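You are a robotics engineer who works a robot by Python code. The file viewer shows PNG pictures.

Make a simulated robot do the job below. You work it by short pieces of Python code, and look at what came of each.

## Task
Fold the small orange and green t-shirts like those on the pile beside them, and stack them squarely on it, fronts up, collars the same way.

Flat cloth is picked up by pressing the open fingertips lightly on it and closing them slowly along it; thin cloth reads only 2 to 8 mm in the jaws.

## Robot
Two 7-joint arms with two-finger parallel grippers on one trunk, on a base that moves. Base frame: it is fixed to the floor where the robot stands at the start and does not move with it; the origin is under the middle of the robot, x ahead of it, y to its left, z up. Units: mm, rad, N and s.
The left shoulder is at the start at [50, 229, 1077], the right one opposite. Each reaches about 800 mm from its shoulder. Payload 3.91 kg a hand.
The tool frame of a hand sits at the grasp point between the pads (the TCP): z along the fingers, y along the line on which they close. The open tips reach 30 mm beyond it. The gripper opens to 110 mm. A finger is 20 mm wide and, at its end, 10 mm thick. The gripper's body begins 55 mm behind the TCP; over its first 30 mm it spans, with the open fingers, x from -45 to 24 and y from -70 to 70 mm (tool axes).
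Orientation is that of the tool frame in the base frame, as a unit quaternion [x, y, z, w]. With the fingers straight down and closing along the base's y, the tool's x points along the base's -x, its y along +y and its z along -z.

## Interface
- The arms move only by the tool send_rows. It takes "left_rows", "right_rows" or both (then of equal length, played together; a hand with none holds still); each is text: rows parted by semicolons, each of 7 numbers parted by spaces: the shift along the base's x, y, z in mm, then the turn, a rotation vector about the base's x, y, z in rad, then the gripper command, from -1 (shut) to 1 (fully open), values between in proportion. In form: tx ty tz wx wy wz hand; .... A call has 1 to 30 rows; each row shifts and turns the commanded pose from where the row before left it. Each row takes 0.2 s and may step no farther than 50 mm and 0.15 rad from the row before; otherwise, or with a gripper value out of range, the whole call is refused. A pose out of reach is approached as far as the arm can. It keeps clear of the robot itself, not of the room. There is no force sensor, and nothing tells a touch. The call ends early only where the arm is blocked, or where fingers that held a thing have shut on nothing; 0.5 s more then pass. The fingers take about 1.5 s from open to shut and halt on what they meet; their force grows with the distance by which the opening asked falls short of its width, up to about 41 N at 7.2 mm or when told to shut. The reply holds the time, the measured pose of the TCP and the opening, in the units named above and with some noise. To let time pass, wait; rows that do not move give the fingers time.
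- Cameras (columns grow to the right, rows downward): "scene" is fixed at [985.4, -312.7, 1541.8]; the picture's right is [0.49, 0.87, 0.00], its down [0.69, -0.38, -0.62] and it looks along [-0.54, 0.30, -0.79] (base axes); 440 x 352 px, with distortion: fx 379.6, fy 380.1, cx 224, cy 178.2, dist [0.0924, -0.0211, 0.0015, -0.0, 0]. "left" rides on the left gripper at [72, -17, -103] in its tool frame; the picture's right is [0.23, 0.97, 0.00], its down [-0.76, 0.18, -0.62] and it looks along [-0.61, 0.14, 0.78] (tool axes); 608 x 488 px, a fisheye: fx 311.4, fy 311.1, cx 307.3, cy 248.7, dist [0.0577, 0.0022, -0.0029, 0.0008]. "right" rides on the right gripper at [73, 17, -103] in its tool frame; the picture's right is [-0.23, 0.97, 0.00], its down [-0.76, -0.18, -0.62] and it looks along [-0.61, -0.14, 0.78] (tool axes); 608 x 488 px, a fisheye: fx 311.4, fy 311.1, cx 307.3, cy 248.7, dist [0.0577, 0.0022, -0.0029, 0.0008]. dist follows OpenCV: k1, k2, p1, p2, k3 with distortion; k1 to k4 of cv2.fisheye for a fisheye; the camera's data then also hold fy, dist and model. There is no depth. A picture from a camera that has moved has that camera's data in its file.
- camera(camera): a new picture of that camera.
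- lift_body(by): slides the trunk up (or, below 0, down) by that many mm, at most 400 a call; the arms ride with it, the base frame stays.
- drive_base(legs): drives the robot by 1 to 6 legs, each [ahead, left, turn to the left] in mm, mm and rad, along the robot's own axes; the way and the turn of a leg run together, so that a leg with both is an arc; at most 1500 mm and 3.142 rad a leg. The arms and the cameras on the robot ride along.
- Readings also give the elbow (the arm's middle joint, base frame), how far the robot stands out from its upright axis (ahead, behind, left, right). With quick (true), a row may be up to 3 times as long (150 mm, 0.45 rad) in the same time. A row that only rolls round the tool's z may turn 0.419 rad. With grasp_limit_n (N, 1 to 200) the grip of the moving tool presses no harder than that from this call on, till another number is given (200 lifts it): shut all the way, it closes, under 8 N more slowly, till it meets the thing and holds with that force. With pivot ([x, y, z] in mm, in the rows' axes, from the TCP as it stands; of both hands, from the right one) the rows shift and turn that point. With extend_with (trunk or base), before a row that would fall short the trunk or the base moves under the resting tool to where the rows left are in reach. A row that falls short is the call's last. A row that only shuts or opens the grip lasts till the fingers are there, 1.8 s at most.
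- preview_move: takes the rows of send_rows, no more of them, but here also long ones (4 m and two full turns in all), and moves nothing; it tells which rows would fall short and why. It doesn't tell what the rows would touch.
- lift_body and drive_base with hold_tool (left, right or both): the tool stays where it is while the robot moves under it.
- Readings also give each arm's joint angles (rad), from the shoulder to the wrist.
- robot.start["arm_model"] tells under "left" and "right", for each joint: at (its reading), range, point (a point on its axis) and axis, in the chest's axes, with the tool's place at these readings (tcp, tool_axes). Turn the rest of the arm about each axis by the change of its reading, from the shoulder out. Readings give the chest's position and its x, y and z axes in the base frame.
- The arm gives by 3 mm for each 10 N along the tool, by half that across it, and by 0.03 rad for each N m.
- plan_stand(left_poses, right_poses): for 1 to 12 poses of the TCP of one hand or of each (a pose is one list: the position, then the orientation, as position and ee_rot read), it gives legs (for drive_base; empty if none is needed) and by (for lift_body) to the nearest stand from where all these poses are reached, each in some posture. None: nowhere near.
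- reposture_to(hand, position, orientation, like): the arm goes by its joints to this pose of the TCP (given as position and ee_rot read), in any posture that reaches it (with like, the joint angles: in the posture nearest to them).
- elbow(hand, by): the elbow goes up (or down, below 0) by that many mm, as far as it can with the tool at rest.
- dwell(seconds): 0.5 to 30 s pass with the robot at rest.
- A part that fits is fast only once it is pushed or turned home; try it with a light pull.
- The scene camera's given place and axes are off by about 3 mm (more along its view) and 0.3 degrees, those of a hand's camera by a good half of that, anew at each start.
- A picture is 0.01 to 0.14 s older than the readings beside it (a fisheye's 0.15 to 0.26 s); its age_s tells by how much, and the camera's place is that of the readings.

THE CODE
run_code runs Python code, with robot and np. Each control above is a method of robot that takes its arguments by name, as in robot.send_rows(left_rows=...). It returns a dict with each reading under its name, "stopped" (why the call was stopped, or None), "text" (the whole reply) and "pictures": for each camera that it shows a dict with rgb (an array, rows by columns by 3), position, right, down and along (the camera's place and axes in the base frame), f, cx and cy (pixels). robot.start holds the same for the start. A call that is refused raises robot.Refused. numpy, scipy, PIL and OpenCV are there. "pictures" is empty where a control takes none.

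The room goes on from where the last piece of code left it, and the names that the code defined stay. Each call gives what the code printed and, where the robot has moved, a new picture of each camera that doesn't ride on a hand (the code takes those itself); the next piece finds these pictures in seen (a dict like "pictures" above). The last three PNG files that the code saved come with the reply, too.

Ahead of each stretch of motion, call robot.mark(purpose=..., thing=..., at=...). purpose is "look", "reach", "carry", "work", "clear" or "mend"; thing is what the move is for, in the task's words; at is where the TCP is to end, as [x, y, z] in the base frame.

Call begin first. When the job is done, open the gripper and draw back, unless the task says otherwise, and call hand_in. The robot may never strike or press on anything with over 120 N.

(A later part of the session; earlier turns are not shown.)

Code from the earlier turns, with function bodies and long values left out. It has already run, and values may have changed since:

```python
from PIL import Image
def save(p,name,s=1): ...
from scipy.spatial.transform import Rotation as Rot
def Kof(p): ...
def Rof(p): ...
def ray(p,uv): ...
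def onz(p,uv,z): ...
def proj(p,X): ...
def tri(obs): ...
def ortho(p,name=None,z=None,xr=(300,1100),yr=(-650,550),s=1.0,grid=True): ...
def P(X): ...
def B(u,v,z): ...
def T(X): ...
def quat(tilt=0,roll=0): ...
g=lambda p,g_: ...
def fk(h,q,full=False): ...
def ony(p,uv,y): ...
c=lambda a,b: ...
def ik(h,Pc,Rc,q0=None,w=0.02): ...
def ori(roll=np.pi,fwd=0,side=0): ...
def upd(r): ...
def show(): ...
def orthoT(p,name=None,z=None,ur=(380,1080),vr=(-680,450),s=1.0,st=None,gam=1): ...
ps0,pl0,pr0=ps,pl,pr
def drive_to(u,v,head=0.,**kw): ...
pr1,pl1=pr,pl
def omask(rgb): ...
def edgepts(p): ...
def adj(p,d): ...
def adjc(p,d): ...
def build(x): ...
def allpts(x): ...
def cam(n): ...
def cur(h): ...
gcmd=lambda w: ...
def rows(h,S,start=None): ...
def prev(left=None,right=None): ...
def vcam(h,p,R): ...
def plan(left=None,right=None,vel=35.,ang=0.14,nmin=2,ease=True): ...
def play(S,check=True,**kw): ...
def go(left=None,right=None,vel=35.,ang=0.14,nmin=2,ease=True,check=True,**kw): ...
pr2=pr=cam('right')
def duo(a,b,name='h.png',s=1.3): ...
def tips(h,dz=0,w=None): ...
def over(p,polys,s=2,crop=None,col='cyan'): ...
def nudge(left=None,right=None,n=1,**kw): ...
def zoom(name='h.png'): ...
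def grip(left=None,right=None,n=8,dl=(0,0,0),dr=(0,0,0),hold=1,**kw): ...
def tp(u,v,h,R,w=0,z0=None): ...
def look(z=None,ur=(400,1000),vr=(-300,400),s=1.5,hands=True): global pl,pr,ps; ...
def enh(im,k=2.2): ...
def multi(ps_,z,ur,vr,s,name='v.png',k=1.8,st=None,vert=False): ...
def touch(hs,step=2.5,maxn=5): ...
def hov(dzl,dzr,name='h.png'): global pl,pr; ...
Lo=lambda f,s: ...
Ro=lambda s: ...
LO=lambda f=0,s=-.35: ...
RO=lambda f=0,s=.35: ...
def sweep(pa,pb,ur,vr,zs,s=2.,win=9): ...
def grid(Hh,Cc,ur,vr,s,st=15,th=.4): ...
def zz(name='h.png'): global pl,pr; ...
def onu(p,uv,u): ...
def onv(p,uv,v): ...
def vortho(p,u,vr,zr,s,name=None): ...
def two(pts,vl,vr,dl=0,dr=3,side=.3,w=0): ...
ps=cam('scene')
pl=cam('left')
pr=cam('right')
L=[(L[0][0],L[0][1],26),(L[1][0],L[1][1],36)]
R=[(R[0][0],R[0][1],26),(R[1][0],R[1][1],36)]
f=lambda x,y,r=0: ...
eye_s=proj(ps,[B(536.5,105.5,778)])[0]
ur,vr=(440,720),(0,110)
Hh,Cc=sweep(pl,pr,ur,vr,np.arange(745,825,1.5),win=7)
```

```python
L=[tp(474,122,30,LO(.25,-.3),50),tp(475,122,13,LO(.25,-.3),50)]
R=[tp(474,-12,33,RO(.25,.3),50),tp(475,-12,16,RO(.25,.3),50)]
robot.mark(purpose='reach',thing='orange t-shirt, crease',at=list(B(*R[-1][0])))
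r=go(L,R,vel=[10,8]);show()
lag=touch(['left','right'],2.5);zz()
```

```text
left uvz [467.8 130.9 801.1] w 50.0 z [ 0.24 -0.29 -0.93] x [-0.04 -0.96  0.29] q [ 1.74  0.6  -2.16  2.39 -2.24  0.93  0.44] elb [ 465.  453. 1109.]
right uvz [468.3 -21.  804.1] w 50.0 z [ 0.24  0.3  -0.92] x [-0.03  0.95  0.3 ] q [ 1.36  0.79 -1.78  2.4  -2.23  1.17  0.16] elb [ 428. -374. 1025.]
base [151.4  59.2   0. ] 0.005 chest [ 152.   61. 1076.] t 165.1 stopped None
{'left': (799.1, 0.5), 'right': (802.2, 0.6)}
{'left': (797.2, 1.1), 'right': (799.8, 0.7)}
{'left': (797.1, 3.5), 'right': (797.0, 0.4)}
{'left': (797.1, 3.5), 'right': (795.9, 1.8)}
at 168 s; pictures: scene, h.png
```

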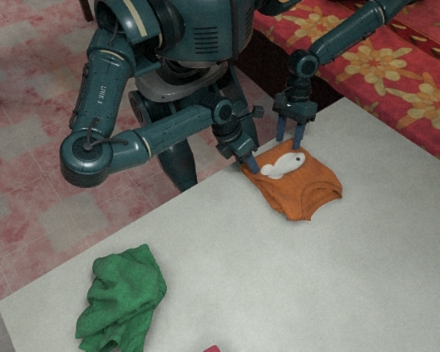

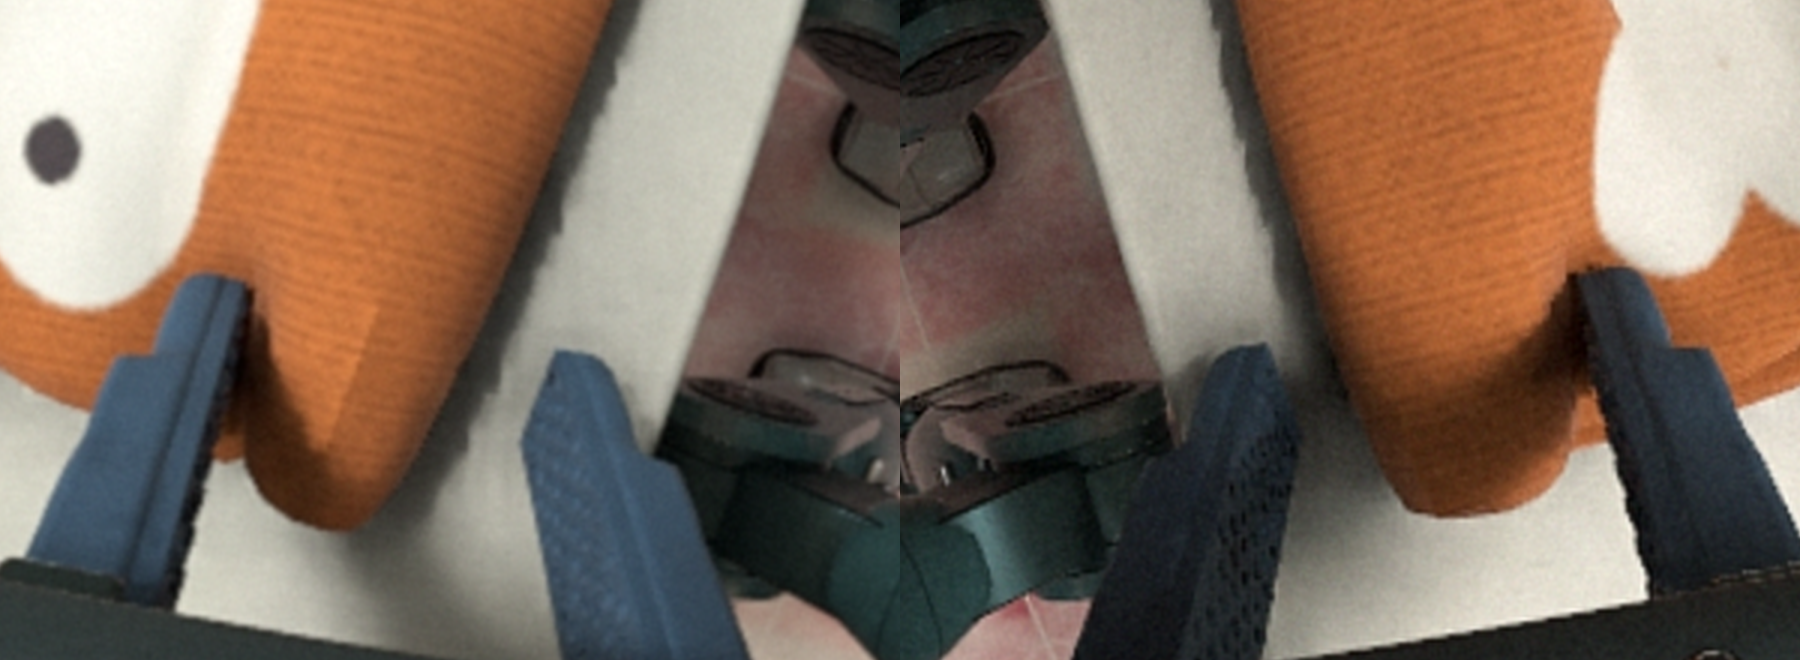

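```python
r=grip(0,0,n=9,dl=(19,0,3.5),dr=(19,0,2),hold=2);show();zz()
```

```text
left uvz [486.1 130.8 797.9] w 8.2 z [ 0.24 -0.29 -0.92] x [-0.04 -0.96  0.29] q [ 1.74  0.61 -2.16  2.33 -2.2   0.89  0.36] elb [ 465.  453. 1109.]
right uvz [487.1 -20.5 796.8] w 8.4 z [ 0.24  0.3  -0.92] x [-0.03  0.95  0.3 ] q [ 1.38  0.78 -1.8   2.34 -2.2   1.12  0.12] elb [ 431. -373. 1027.]
base [151.4  59.2   0. ] 0.005 chest [ 152.   61. 1076.] t 169.8 stopped None
at 171 s; pictures: scene, h.png
```

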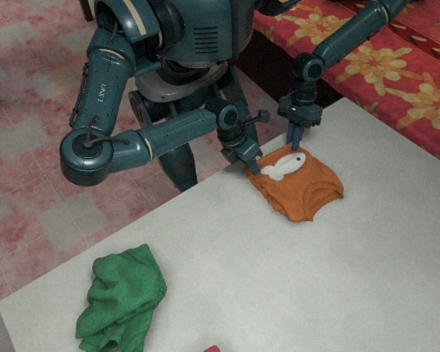

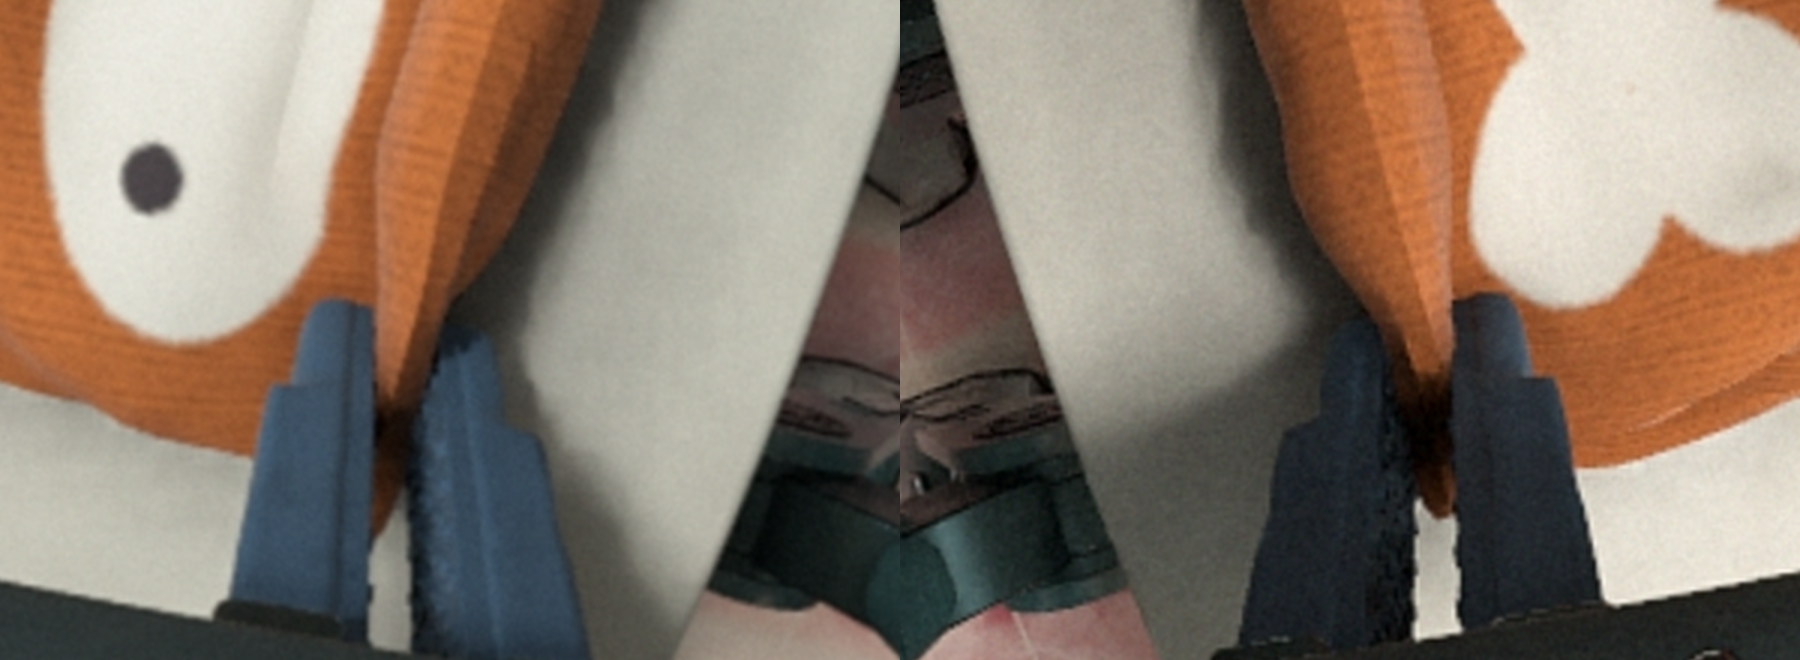

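```python
L,R=two([(505,70,.25),(545,190,.3),(570,320,.35)],123,-13,dr=0)
robot.mark(purpose='carry',thing='orange t-shirt, to the pile',at=list(B(780,-500,830)))
r=go(L,R,vel=22);show()
ps=cam('scene');pl=cam('left');pr=cam('right');duo(pl,pr);save({'rgb':ps['rgb'][20:220,220:440]},'s.png',4)
print(T(onz(pr2,[[130/2,575/2],[70/2,845/2],[0,470/2]],0)).round(),T(onz(pr2,[[70/2,845/2],[0,800/2]],900)).round())
```

```text
left uvz [ 560.2  131.3 1107. ] w 8.0 z [ 0.33 -0.28 -0.9 ] x [-0.05 -0.96  0.28] q [ 2.32  0.66 -1.75  1.96 -1.17  1.24 -0.27] elb [ 392.  466. 1249.]
right uvz [ 559.6  -21.8 1108.3] w 8.2 z [ 0.34  0.29 -0.9 ] x [-0.06  0.96  0.29] q [ 1.97  0.7  -1.33  1.99 -1.36  1.52 -0.21] elb [ 430. -352. 1178.]
base [151.4  59.2   0. ] 0.005 chest [ 152.   61. 1077.] t 174.1 stopped None
[[ -255. -1769.     0.]
 [-3280. -6592.     0.]
 [ -486. -1294.     0.]] [[   -6. -1386.   900.]
 [   48. -1073.   900.]]
at 175 s; pictures: scene, h.png, s.png
```

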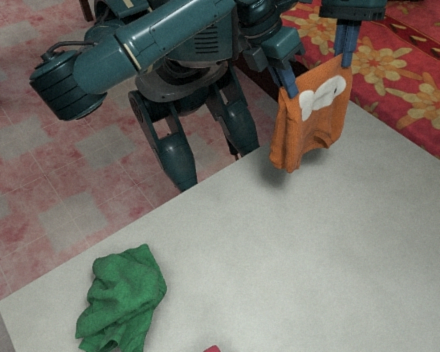

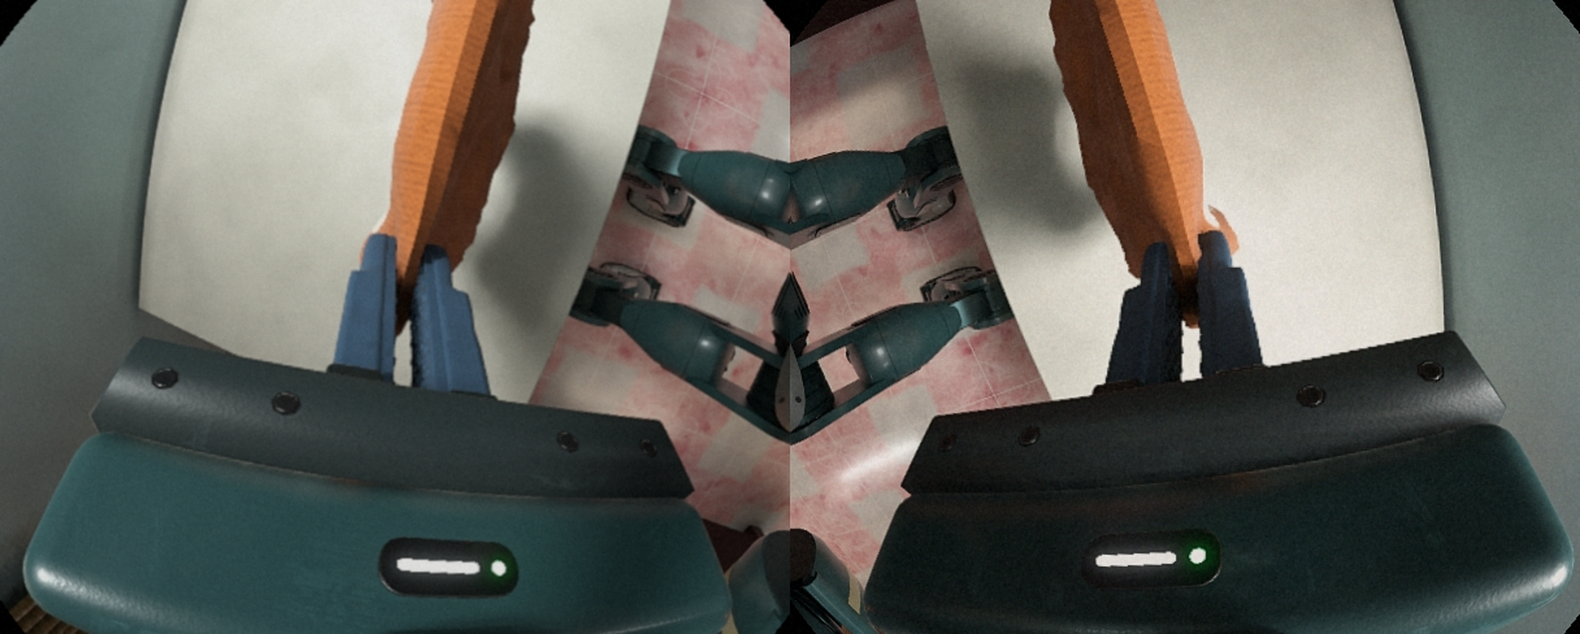

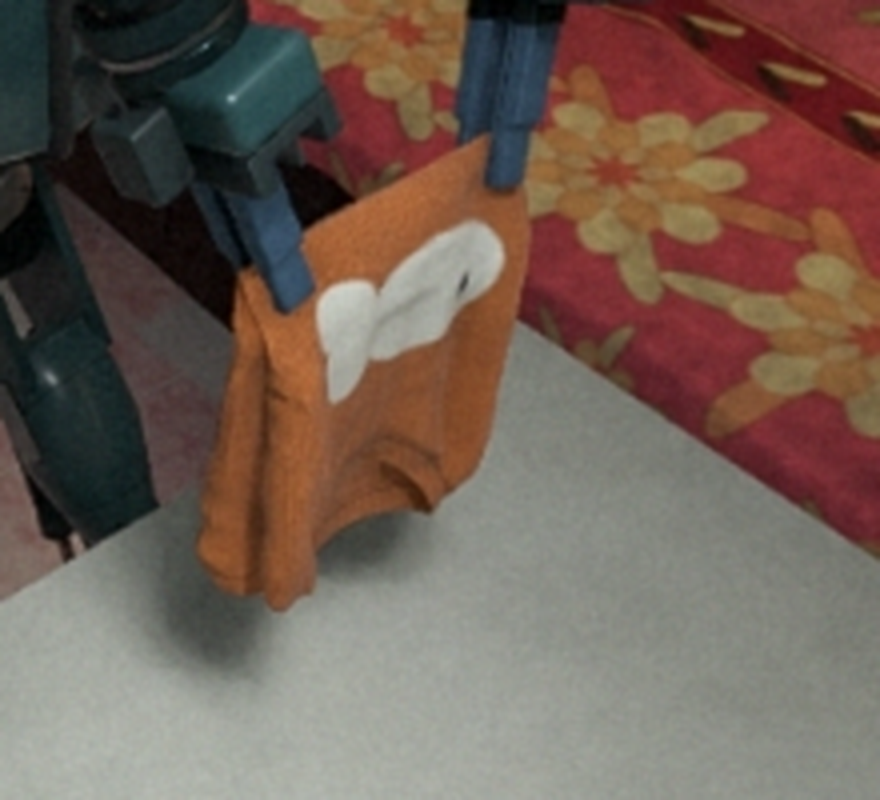

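```python
for u in(565,575): print(onu(ps,np.array([[432,515],[280,612],[235,596]])/4+[220,20]-.4,u).round().tolist())
r=drive_to(250,-320);show()
L,R=two([(790,318,.6)],-355,-491,dr=0)
r=go(L,R,vel=22);show()
ps=cam('scene');pl=cam('left');pr=cam('right');duo(pl,pr);plA,prA=pl,pr
multi([pl,pr],798,(730,1060),(-580,-280),2.6,k=1.2)
```

```text
[[565.0, 183.0, 792.0], [565.0, 45.0, 795.0], [565.0, -2.0, 846.0]]
[[575.0, 166.0, 813.0], [575.0, 31.0, 815.0], [575.0, -14.0, 865.0]]
left uvz [ 657.9 -249.1 1106.7] w 8.0 z [ 0.33 -0.29 -0.9 ] x [-0.05 -0.96  0.29] q [ 2.32  0.66 -1.75  1.96 -1.17  1.24 -0.27] elb [ 492.   86. 1249.]
right uvz [ 657.1 -401.9 1107.8] w 8.2 z [ 0.34  0.29 -0.9 ] x [-0.05  0.96  0.29] q [ 1.97  0.7  -1.33  1.99 -1.36  1.52 -0.21] elb [ 526. -732. 1178.]
base [ 247.4 -322.5    0. ] -0.007 chest [ 250. -317. 1077.] t 180.2 stopped None
left uvz [ 773.  -347.4 1102.4] w 7.9 z [ 0.56 -0.28 -0.78] x [-0.09 -0.96  0.28] q [ 2.22  0.29 -1.83  1.6  -1.46  1.05 -0.21] elb [ 545.  -19. 1256.]
right uvz [ 772.9 -500.4 1102.2] w 8.2 z [ 0.56  0.28 -0.78] x [-0.09  0.96  0.28] q [ 1.84  0.89 -1.35  1.81 -1.61  1.35 -0.6 ] elb [ 500. -776. 1138.]
base [ 247.5 -322.7    0. ] -0.007 chest [ 250. -318. 1077.] t 183.3 stopped None
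at 184 s; pictures: scene, h.png, v.png
```

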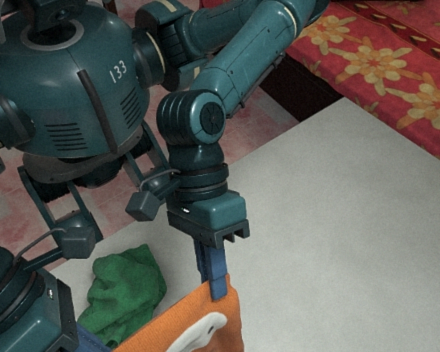

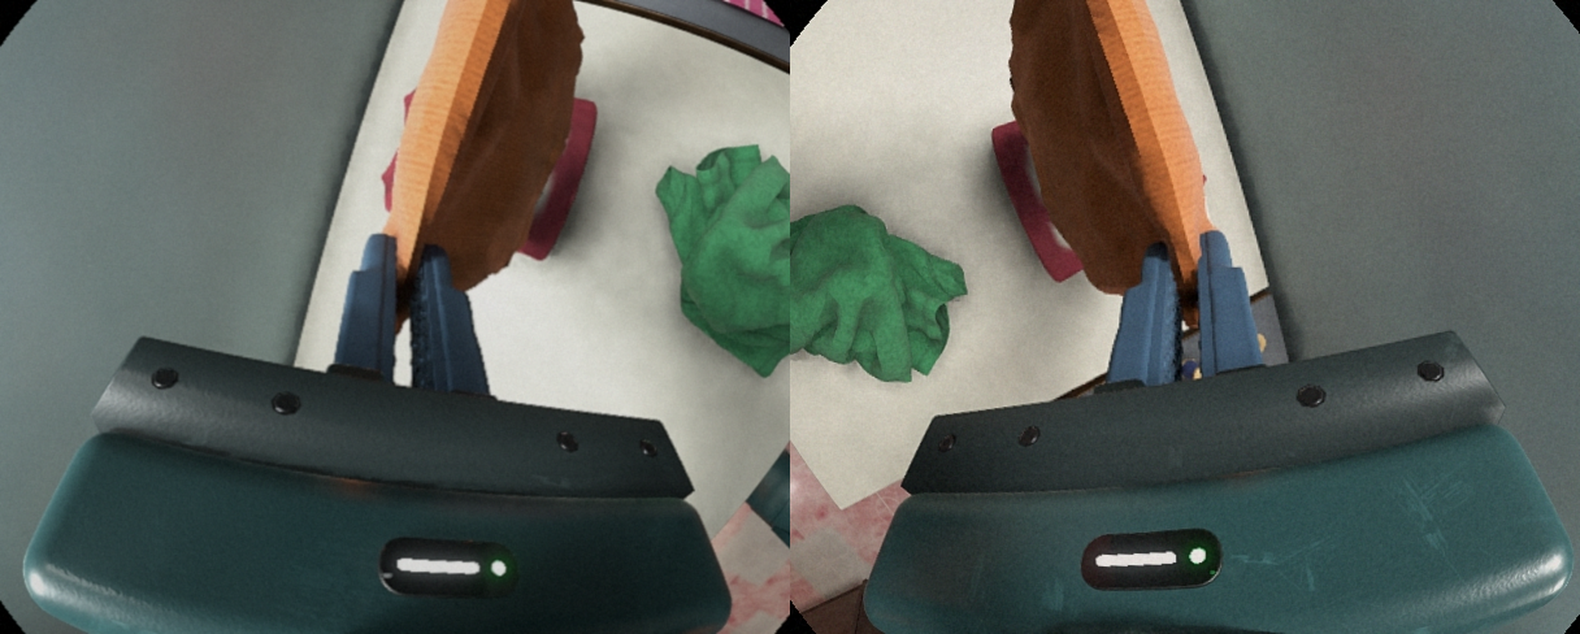

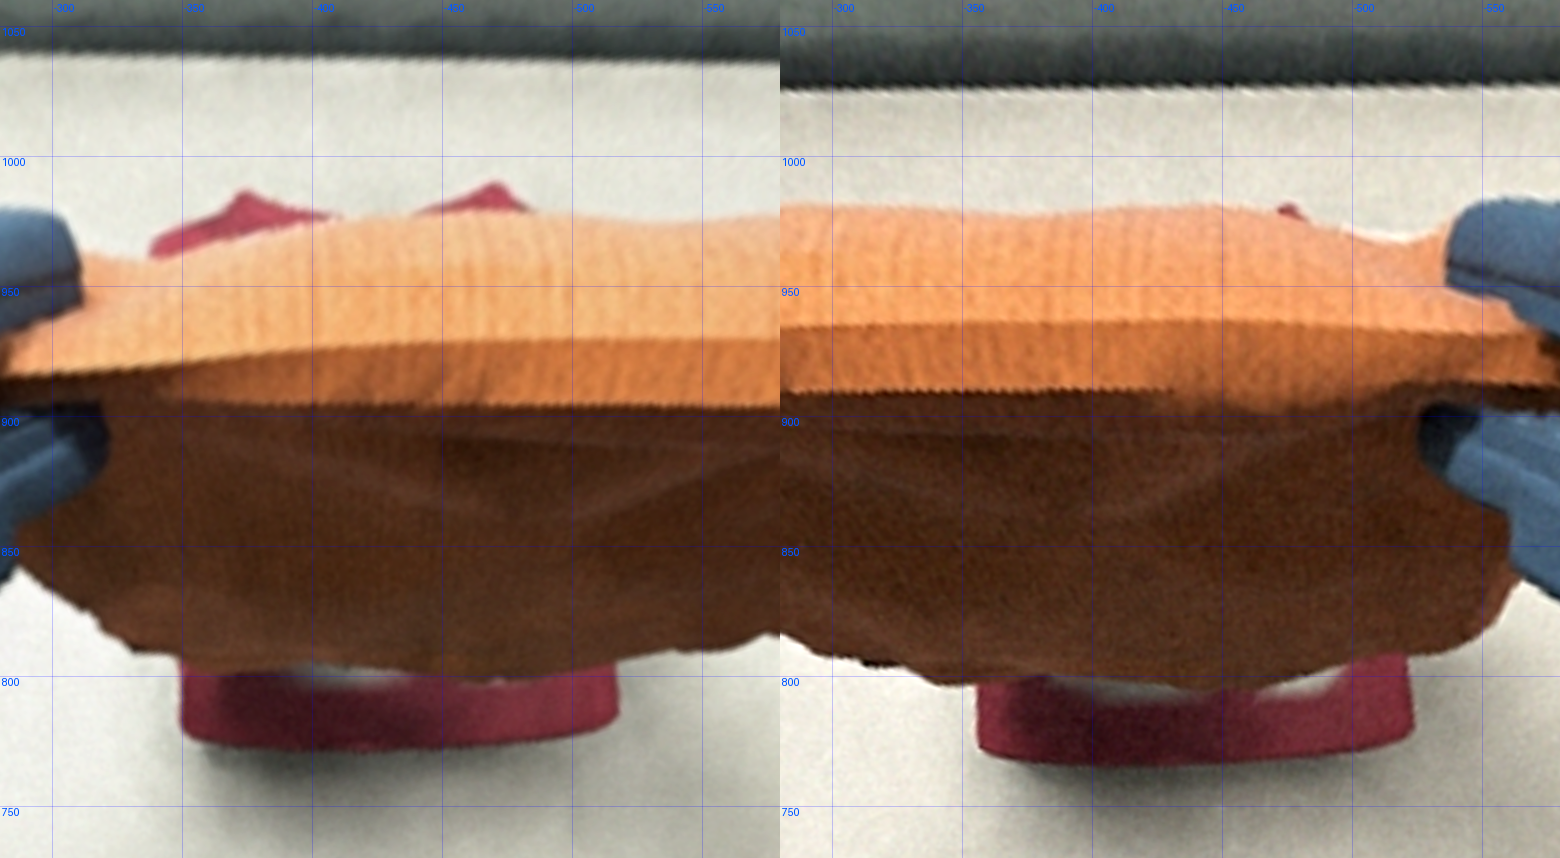

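```python
PA=np.radians(2.9)
def onpile(pts,half=68,w=0,side=.3,vc=-435):
    L=[];R=[]
    for u,h,f in pts:
        v=vc+(u-789)*np.tan(PA);Rz=Rot.from_euler('z',PA)
        L.append(tp(u-half*np.sin(PA),v+half,h,Rz*LO(f,-side),w));R.append(tp(u+half*np.sin(PA),v-half,h,Rz*RO(f,side),w))
    return L,R
L,R=onpile([(900,305,.68),(968,272,.72),(975,240,.72),(968,213,.72),(935,186,.72)])
r=go(L,R,vel=[22,14,9,9,12]);show()
ps=cam('scene');pl=cam('left');pr=cam('right');duo(pl,pr)
```

```text
left uvz [ 911.4 -351.8  968.9] w 7.8 z [ 0.66 -0.24 -0.71] x [-0.06 -0.96  0.27] q [ 1.89  0.09 -2.03  1.16 -1.71  0.75 -0.26] elb [ 599.  -81. 1166.]
right uvz [ 918.9 -504.4  968.4] w 8.2 z [ 0.63  0.3  -0.71] x [-0.15  0.95  0.27] q [ 1.55  0.68 -1.45  1.35 -1.8   0.92 -0.9 ] elb [ 551. -729. 1074.]
base [ 247.5 -322.7    0. ] -0.007 chest [ 250. -318. 1077.] t 188.9 stopped None
at 189 s; pictures: scene, h.png
```

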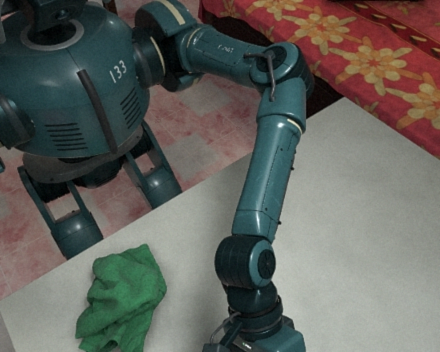

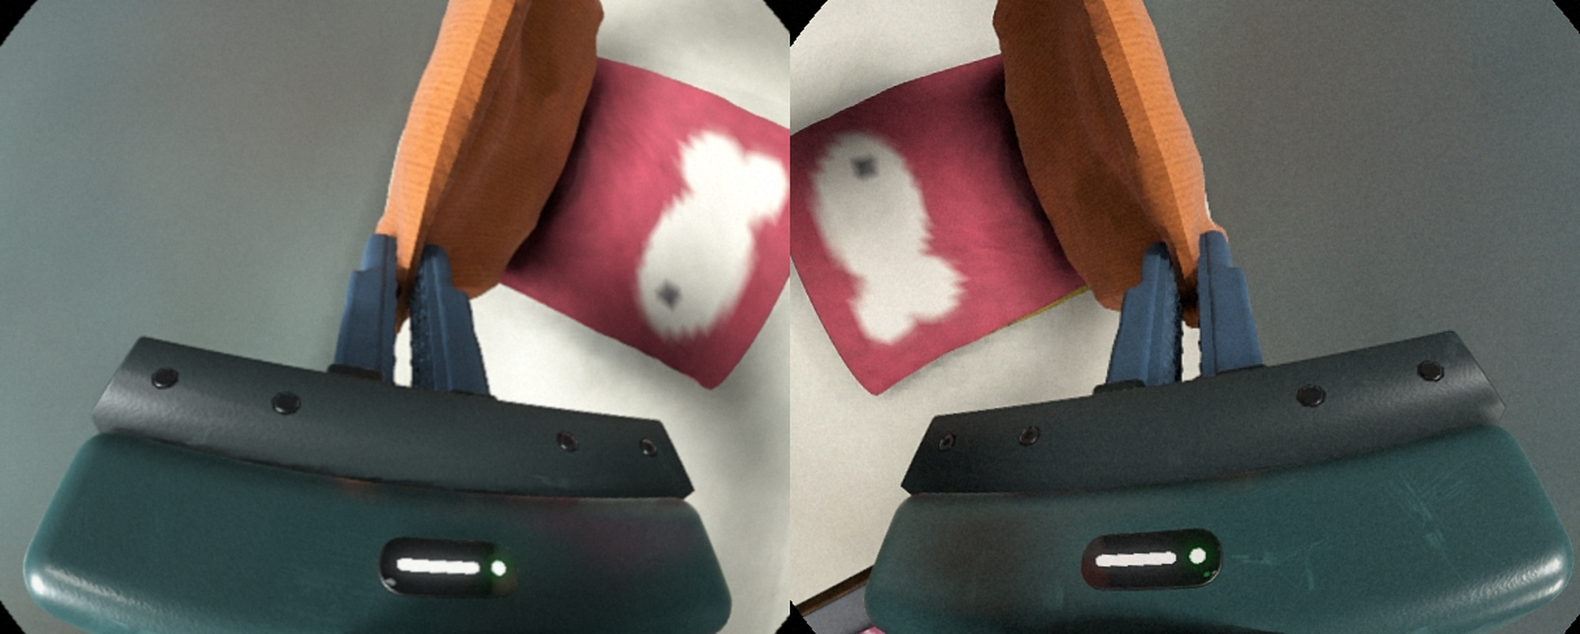

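```python
print(T(tri([(pl,f(668,294)),(pr,f(864,167,1)),(pr2,np.array([547/2,376/2]))])[0]).round(1),T(tri([(pl,f(668,294)),(pr,f(864,167,1))])[0]).round(1))
multi([pl,pr],797,(730,1000),(-580,-280),2.6,k=1.2)
```

```text
[ 834.2 -389.6  796.1] [ 832.2 -385.4  770.1]
at 189 s; pictures: v.png
```

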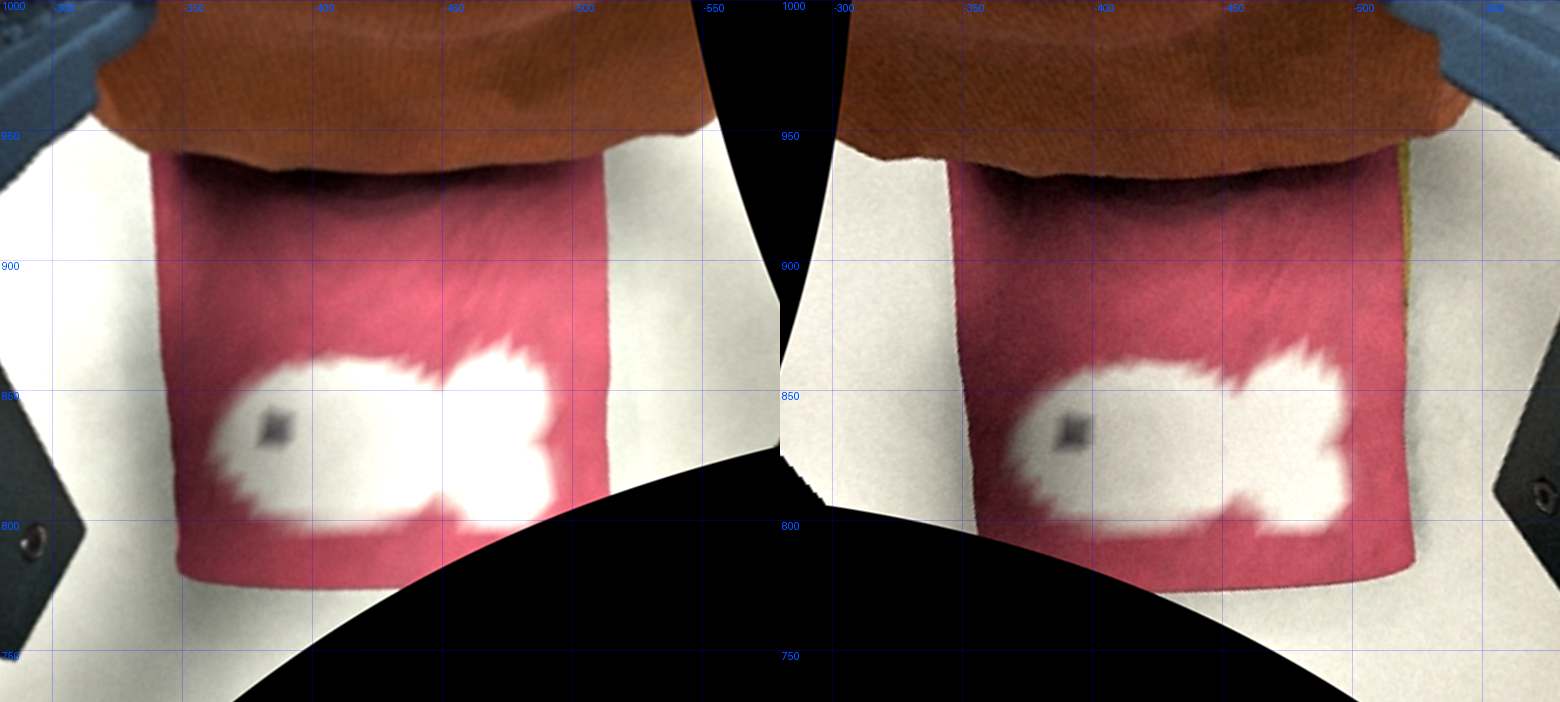

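```python
L,R=onpile([(872,132,.7),(820,84,.68),(797,61,.66),(793,55,.66)])
r=go(L,R,vel=[16,16,12,8]);show()
ps=cam('scene');pl=cam('left');pr=cam('right');duo(pl,pr);multi([pl,pr],812,(730,1060),(-580,-280),2.4,k=1.2)
```

```text
left uvz [ 771.  -359.5  838.4] w 7.9 z [ 0.62 -0.24 -0.75] x [-0.05 -0.96  0.27] q [ 1.8   0.14 -2.15  1.72 -2.29  0.85  0.5 ] elb [ 604.  -61. 1137.]
right uvz [ 778.9 -511.7  838.5] w 8.2 z [ 0.59  0.31 -0.75] x [-0.14  0.95  0.28] q [ 1.31  1.   -1.56  1.93 -2.21  0.8  -0.48] elb [ 476. -798. 1029.]
base [ 247.5 -322.7    0. ] -0.007 chest [ 250. -318. 1077.] t 192.7 stopped None
at 193 s; pictures: scene, h.png, v.png
```

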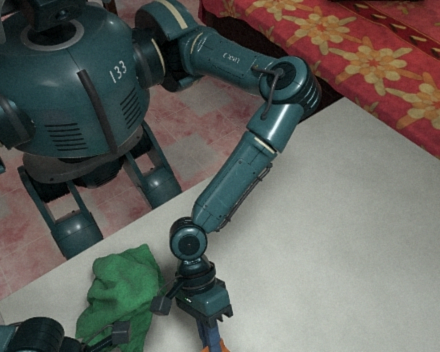

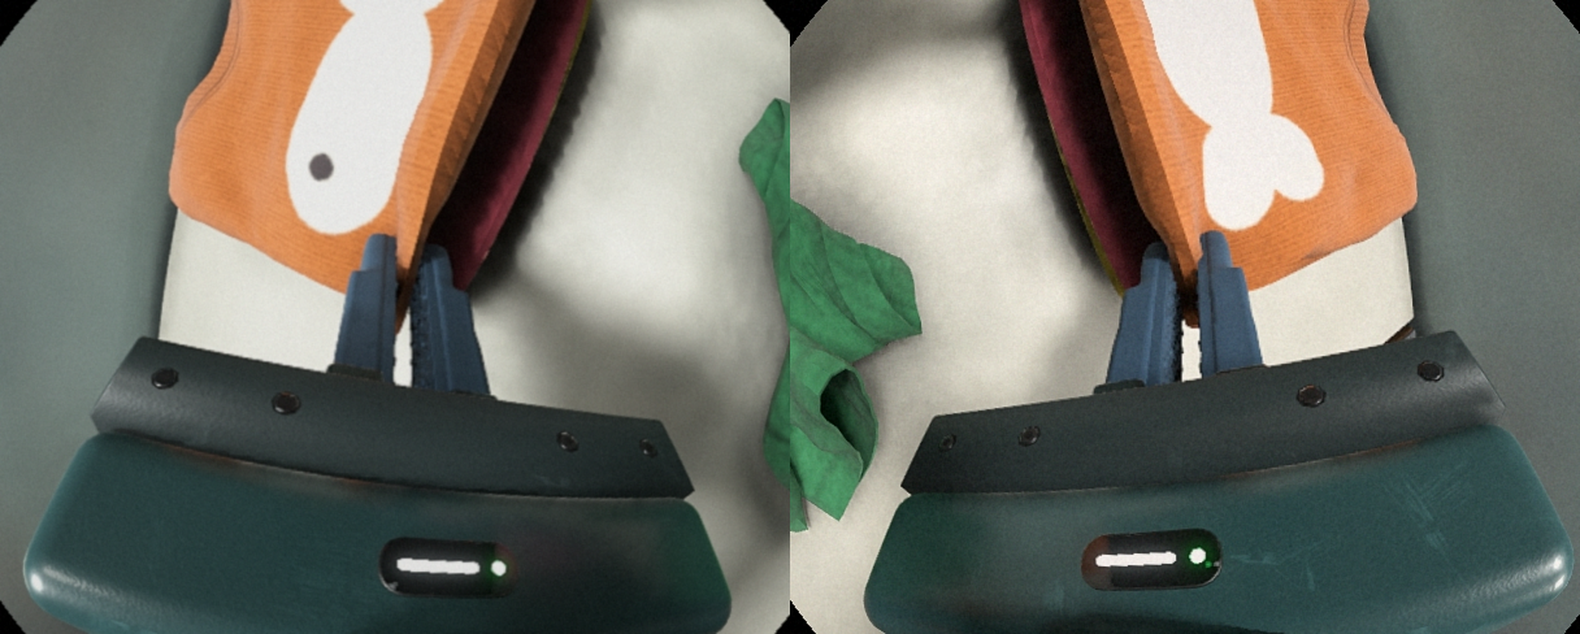

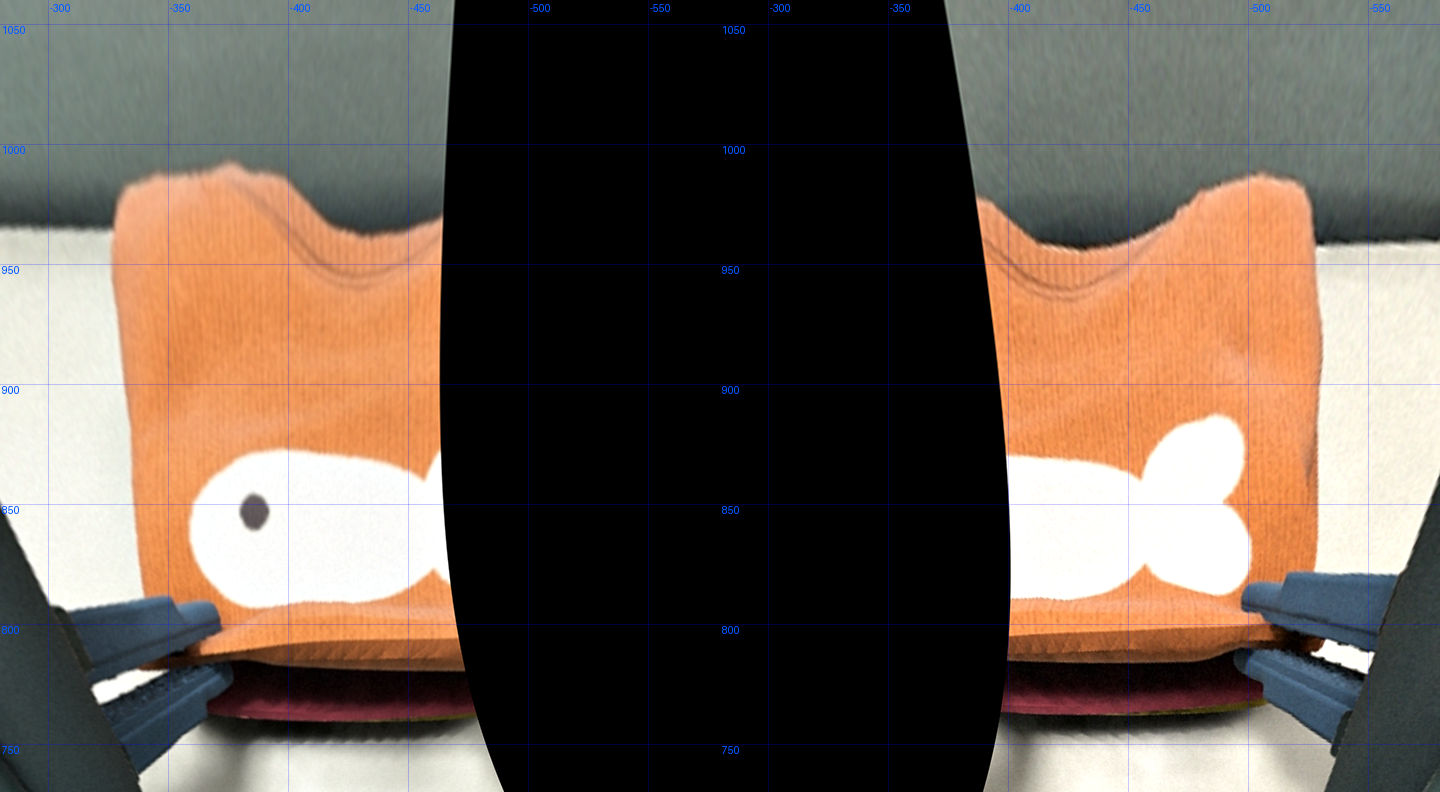

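```python
L1,R1=onpile([(787,54,.66)]);L2,R2=onpile([(785,57,.66)],w=24);L3,R3=onpile([(752,80,.62)],w=30);L4,R4=onpile([(740,200,.45)],half=85,w=50)
robot.mark(purpose='clear',thing='orange t-shirt',at=list(B(*R4[0][0])))
r=go(L1+L2+L3+L4,R1+R2+R3+R4,vel=[5,1.1,12,28]);show()
ps=cam('scene');pl=cam('left');pr=cam('right');duo(pl,pr);multi([pl,pr],812,(730,1060),(-580,-280),2.4,k=1.2);plB,prB=pl,pr
```

```text
left uvz [ 722.4 -344.1  986.7] w 50.8 z [ 0.44 -0.26 -0.86] x [-0.02 -0.96  0.28] q [ 2.1   0.31 -1.93  1.84 -1.6   0.96  0.07] elb [ 564.  -13. 1225.]
right uvz [ 731.6 -531.6  986.9] w 50.6 z [ 0.41  0.31 -0.86] x [-0.12  0.95  0.29] q [ 1.64  1.09 -1.41  2.   -1.6   1.24 -0.69] elb [ 459. -812. 1092.]
base [ 247.5 -322.7    0. ] -0.007 chest [ 250. -318. 1077.] t 197.0 stopped None
at 197 s; pictures: scene, h.png, v.png
```

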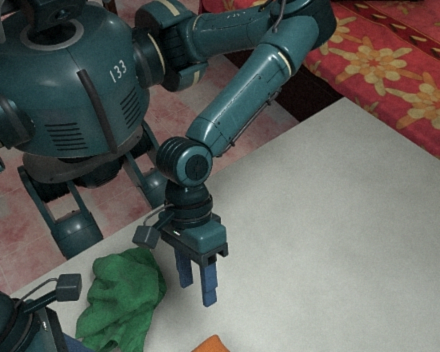

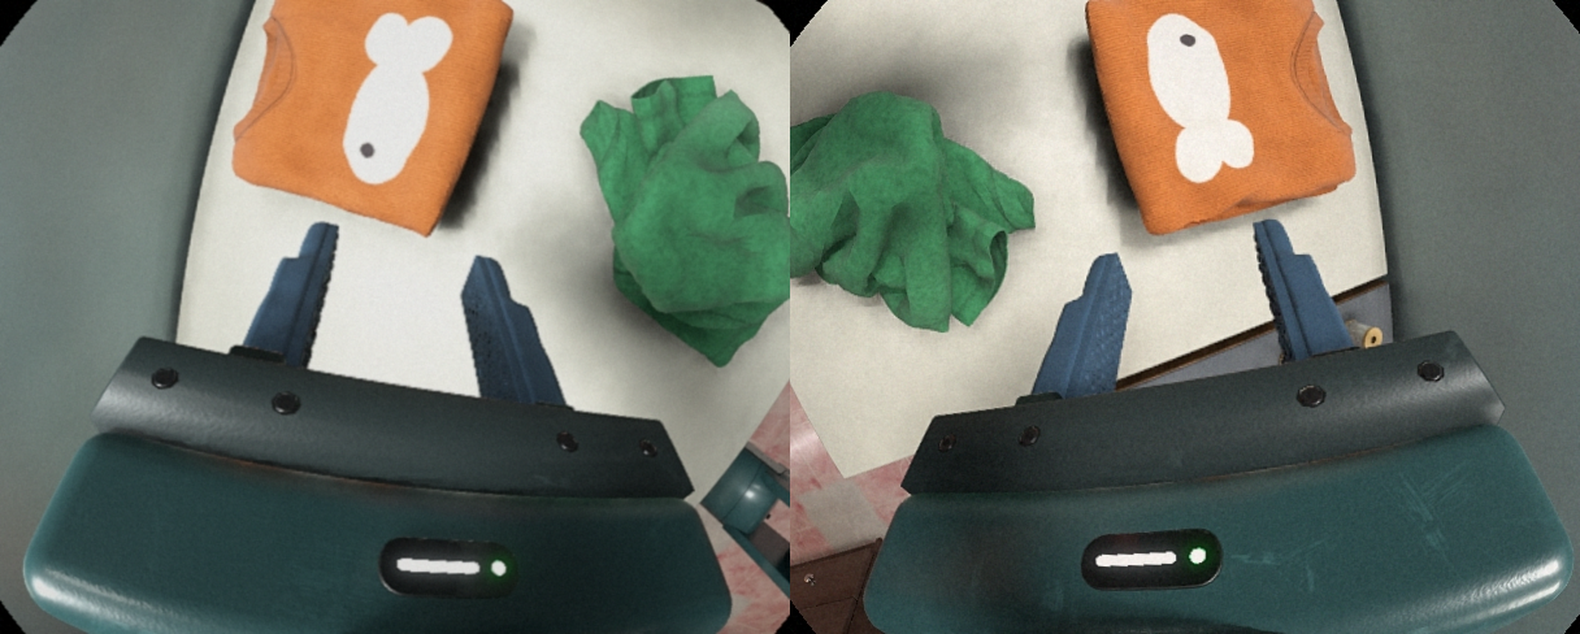

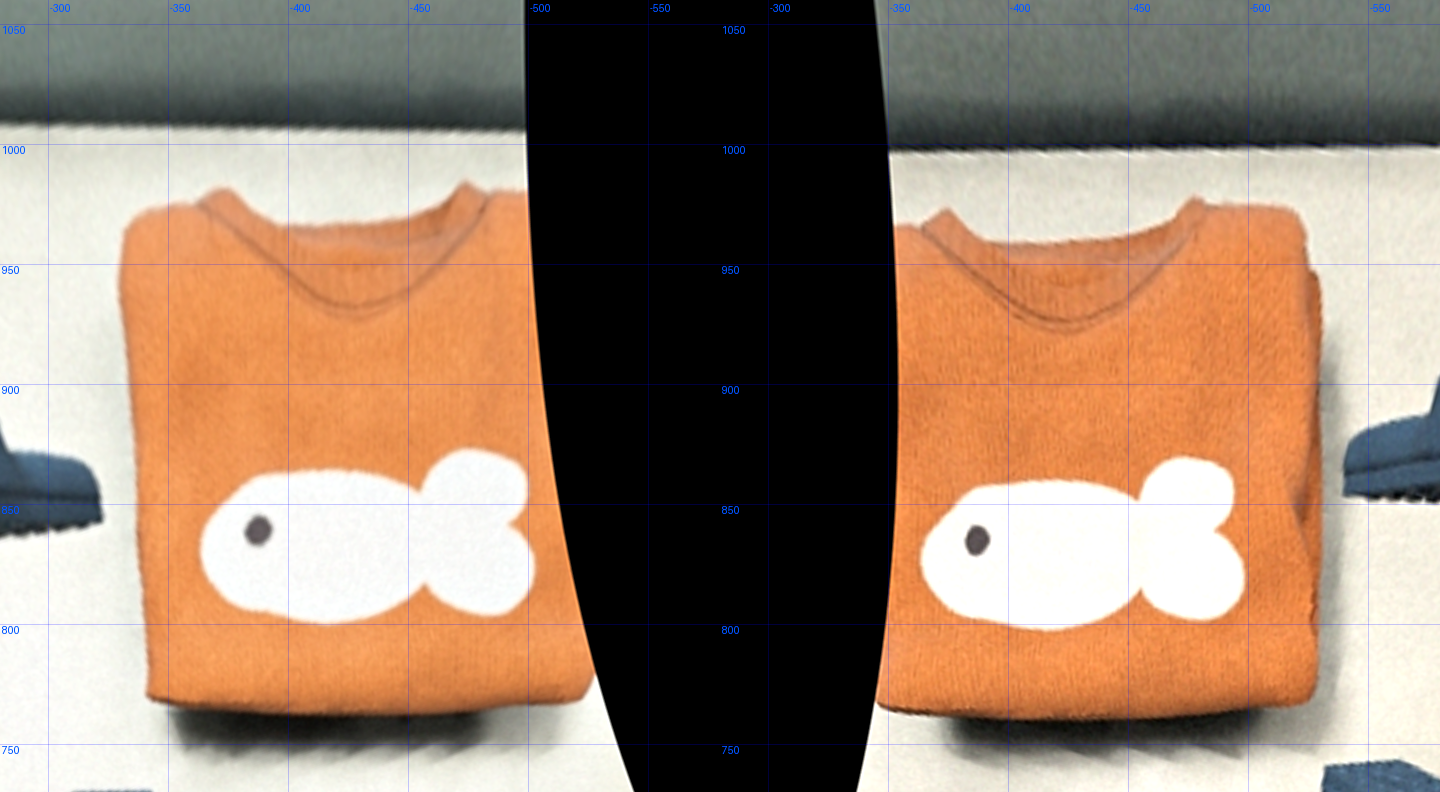

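```python
def gz(p,s,name=None,pad=12):
    q=proj(p,[B(u,v,z) for u in(470,715) for v in(-330,-570) for z in(761,830)])
    x0,y0=np.maximum(q.min(0)-pad,0).astype(int);x1,y1=np.minimum(q.max(0)+pad,p['rgb'].shape[1::-1]).astype(int)
    im=p['rgb'][y0:y1,x0:x1];im=(255*(im/255.)**.75).astype(np.uint8)
    I=Image.fromarray(im);k=s/max(I.size);I=I.resize((int(I.width*k),int(I.height*k)),Image.LANCZOS)
    o=np.zeros((s,s,3),np.uint8);a=enh(np.array(I),1.8);o[:a.shape[0],:a.shape[1]]=a;return o
Image.fromarray(np.hstack([gz(plB,850),gz(prB,850)])).save('a.png')
Image.fromarray(np.hstack([gz(pr1,850),gz(pr2,850)])).save('b.png')
Image.fromarray(np.hstack([gz(pr0,850),gz(ps0,850)])).save('c.png')
```

```text
at 197 s; pictures: a.png, b.png, c.png
```

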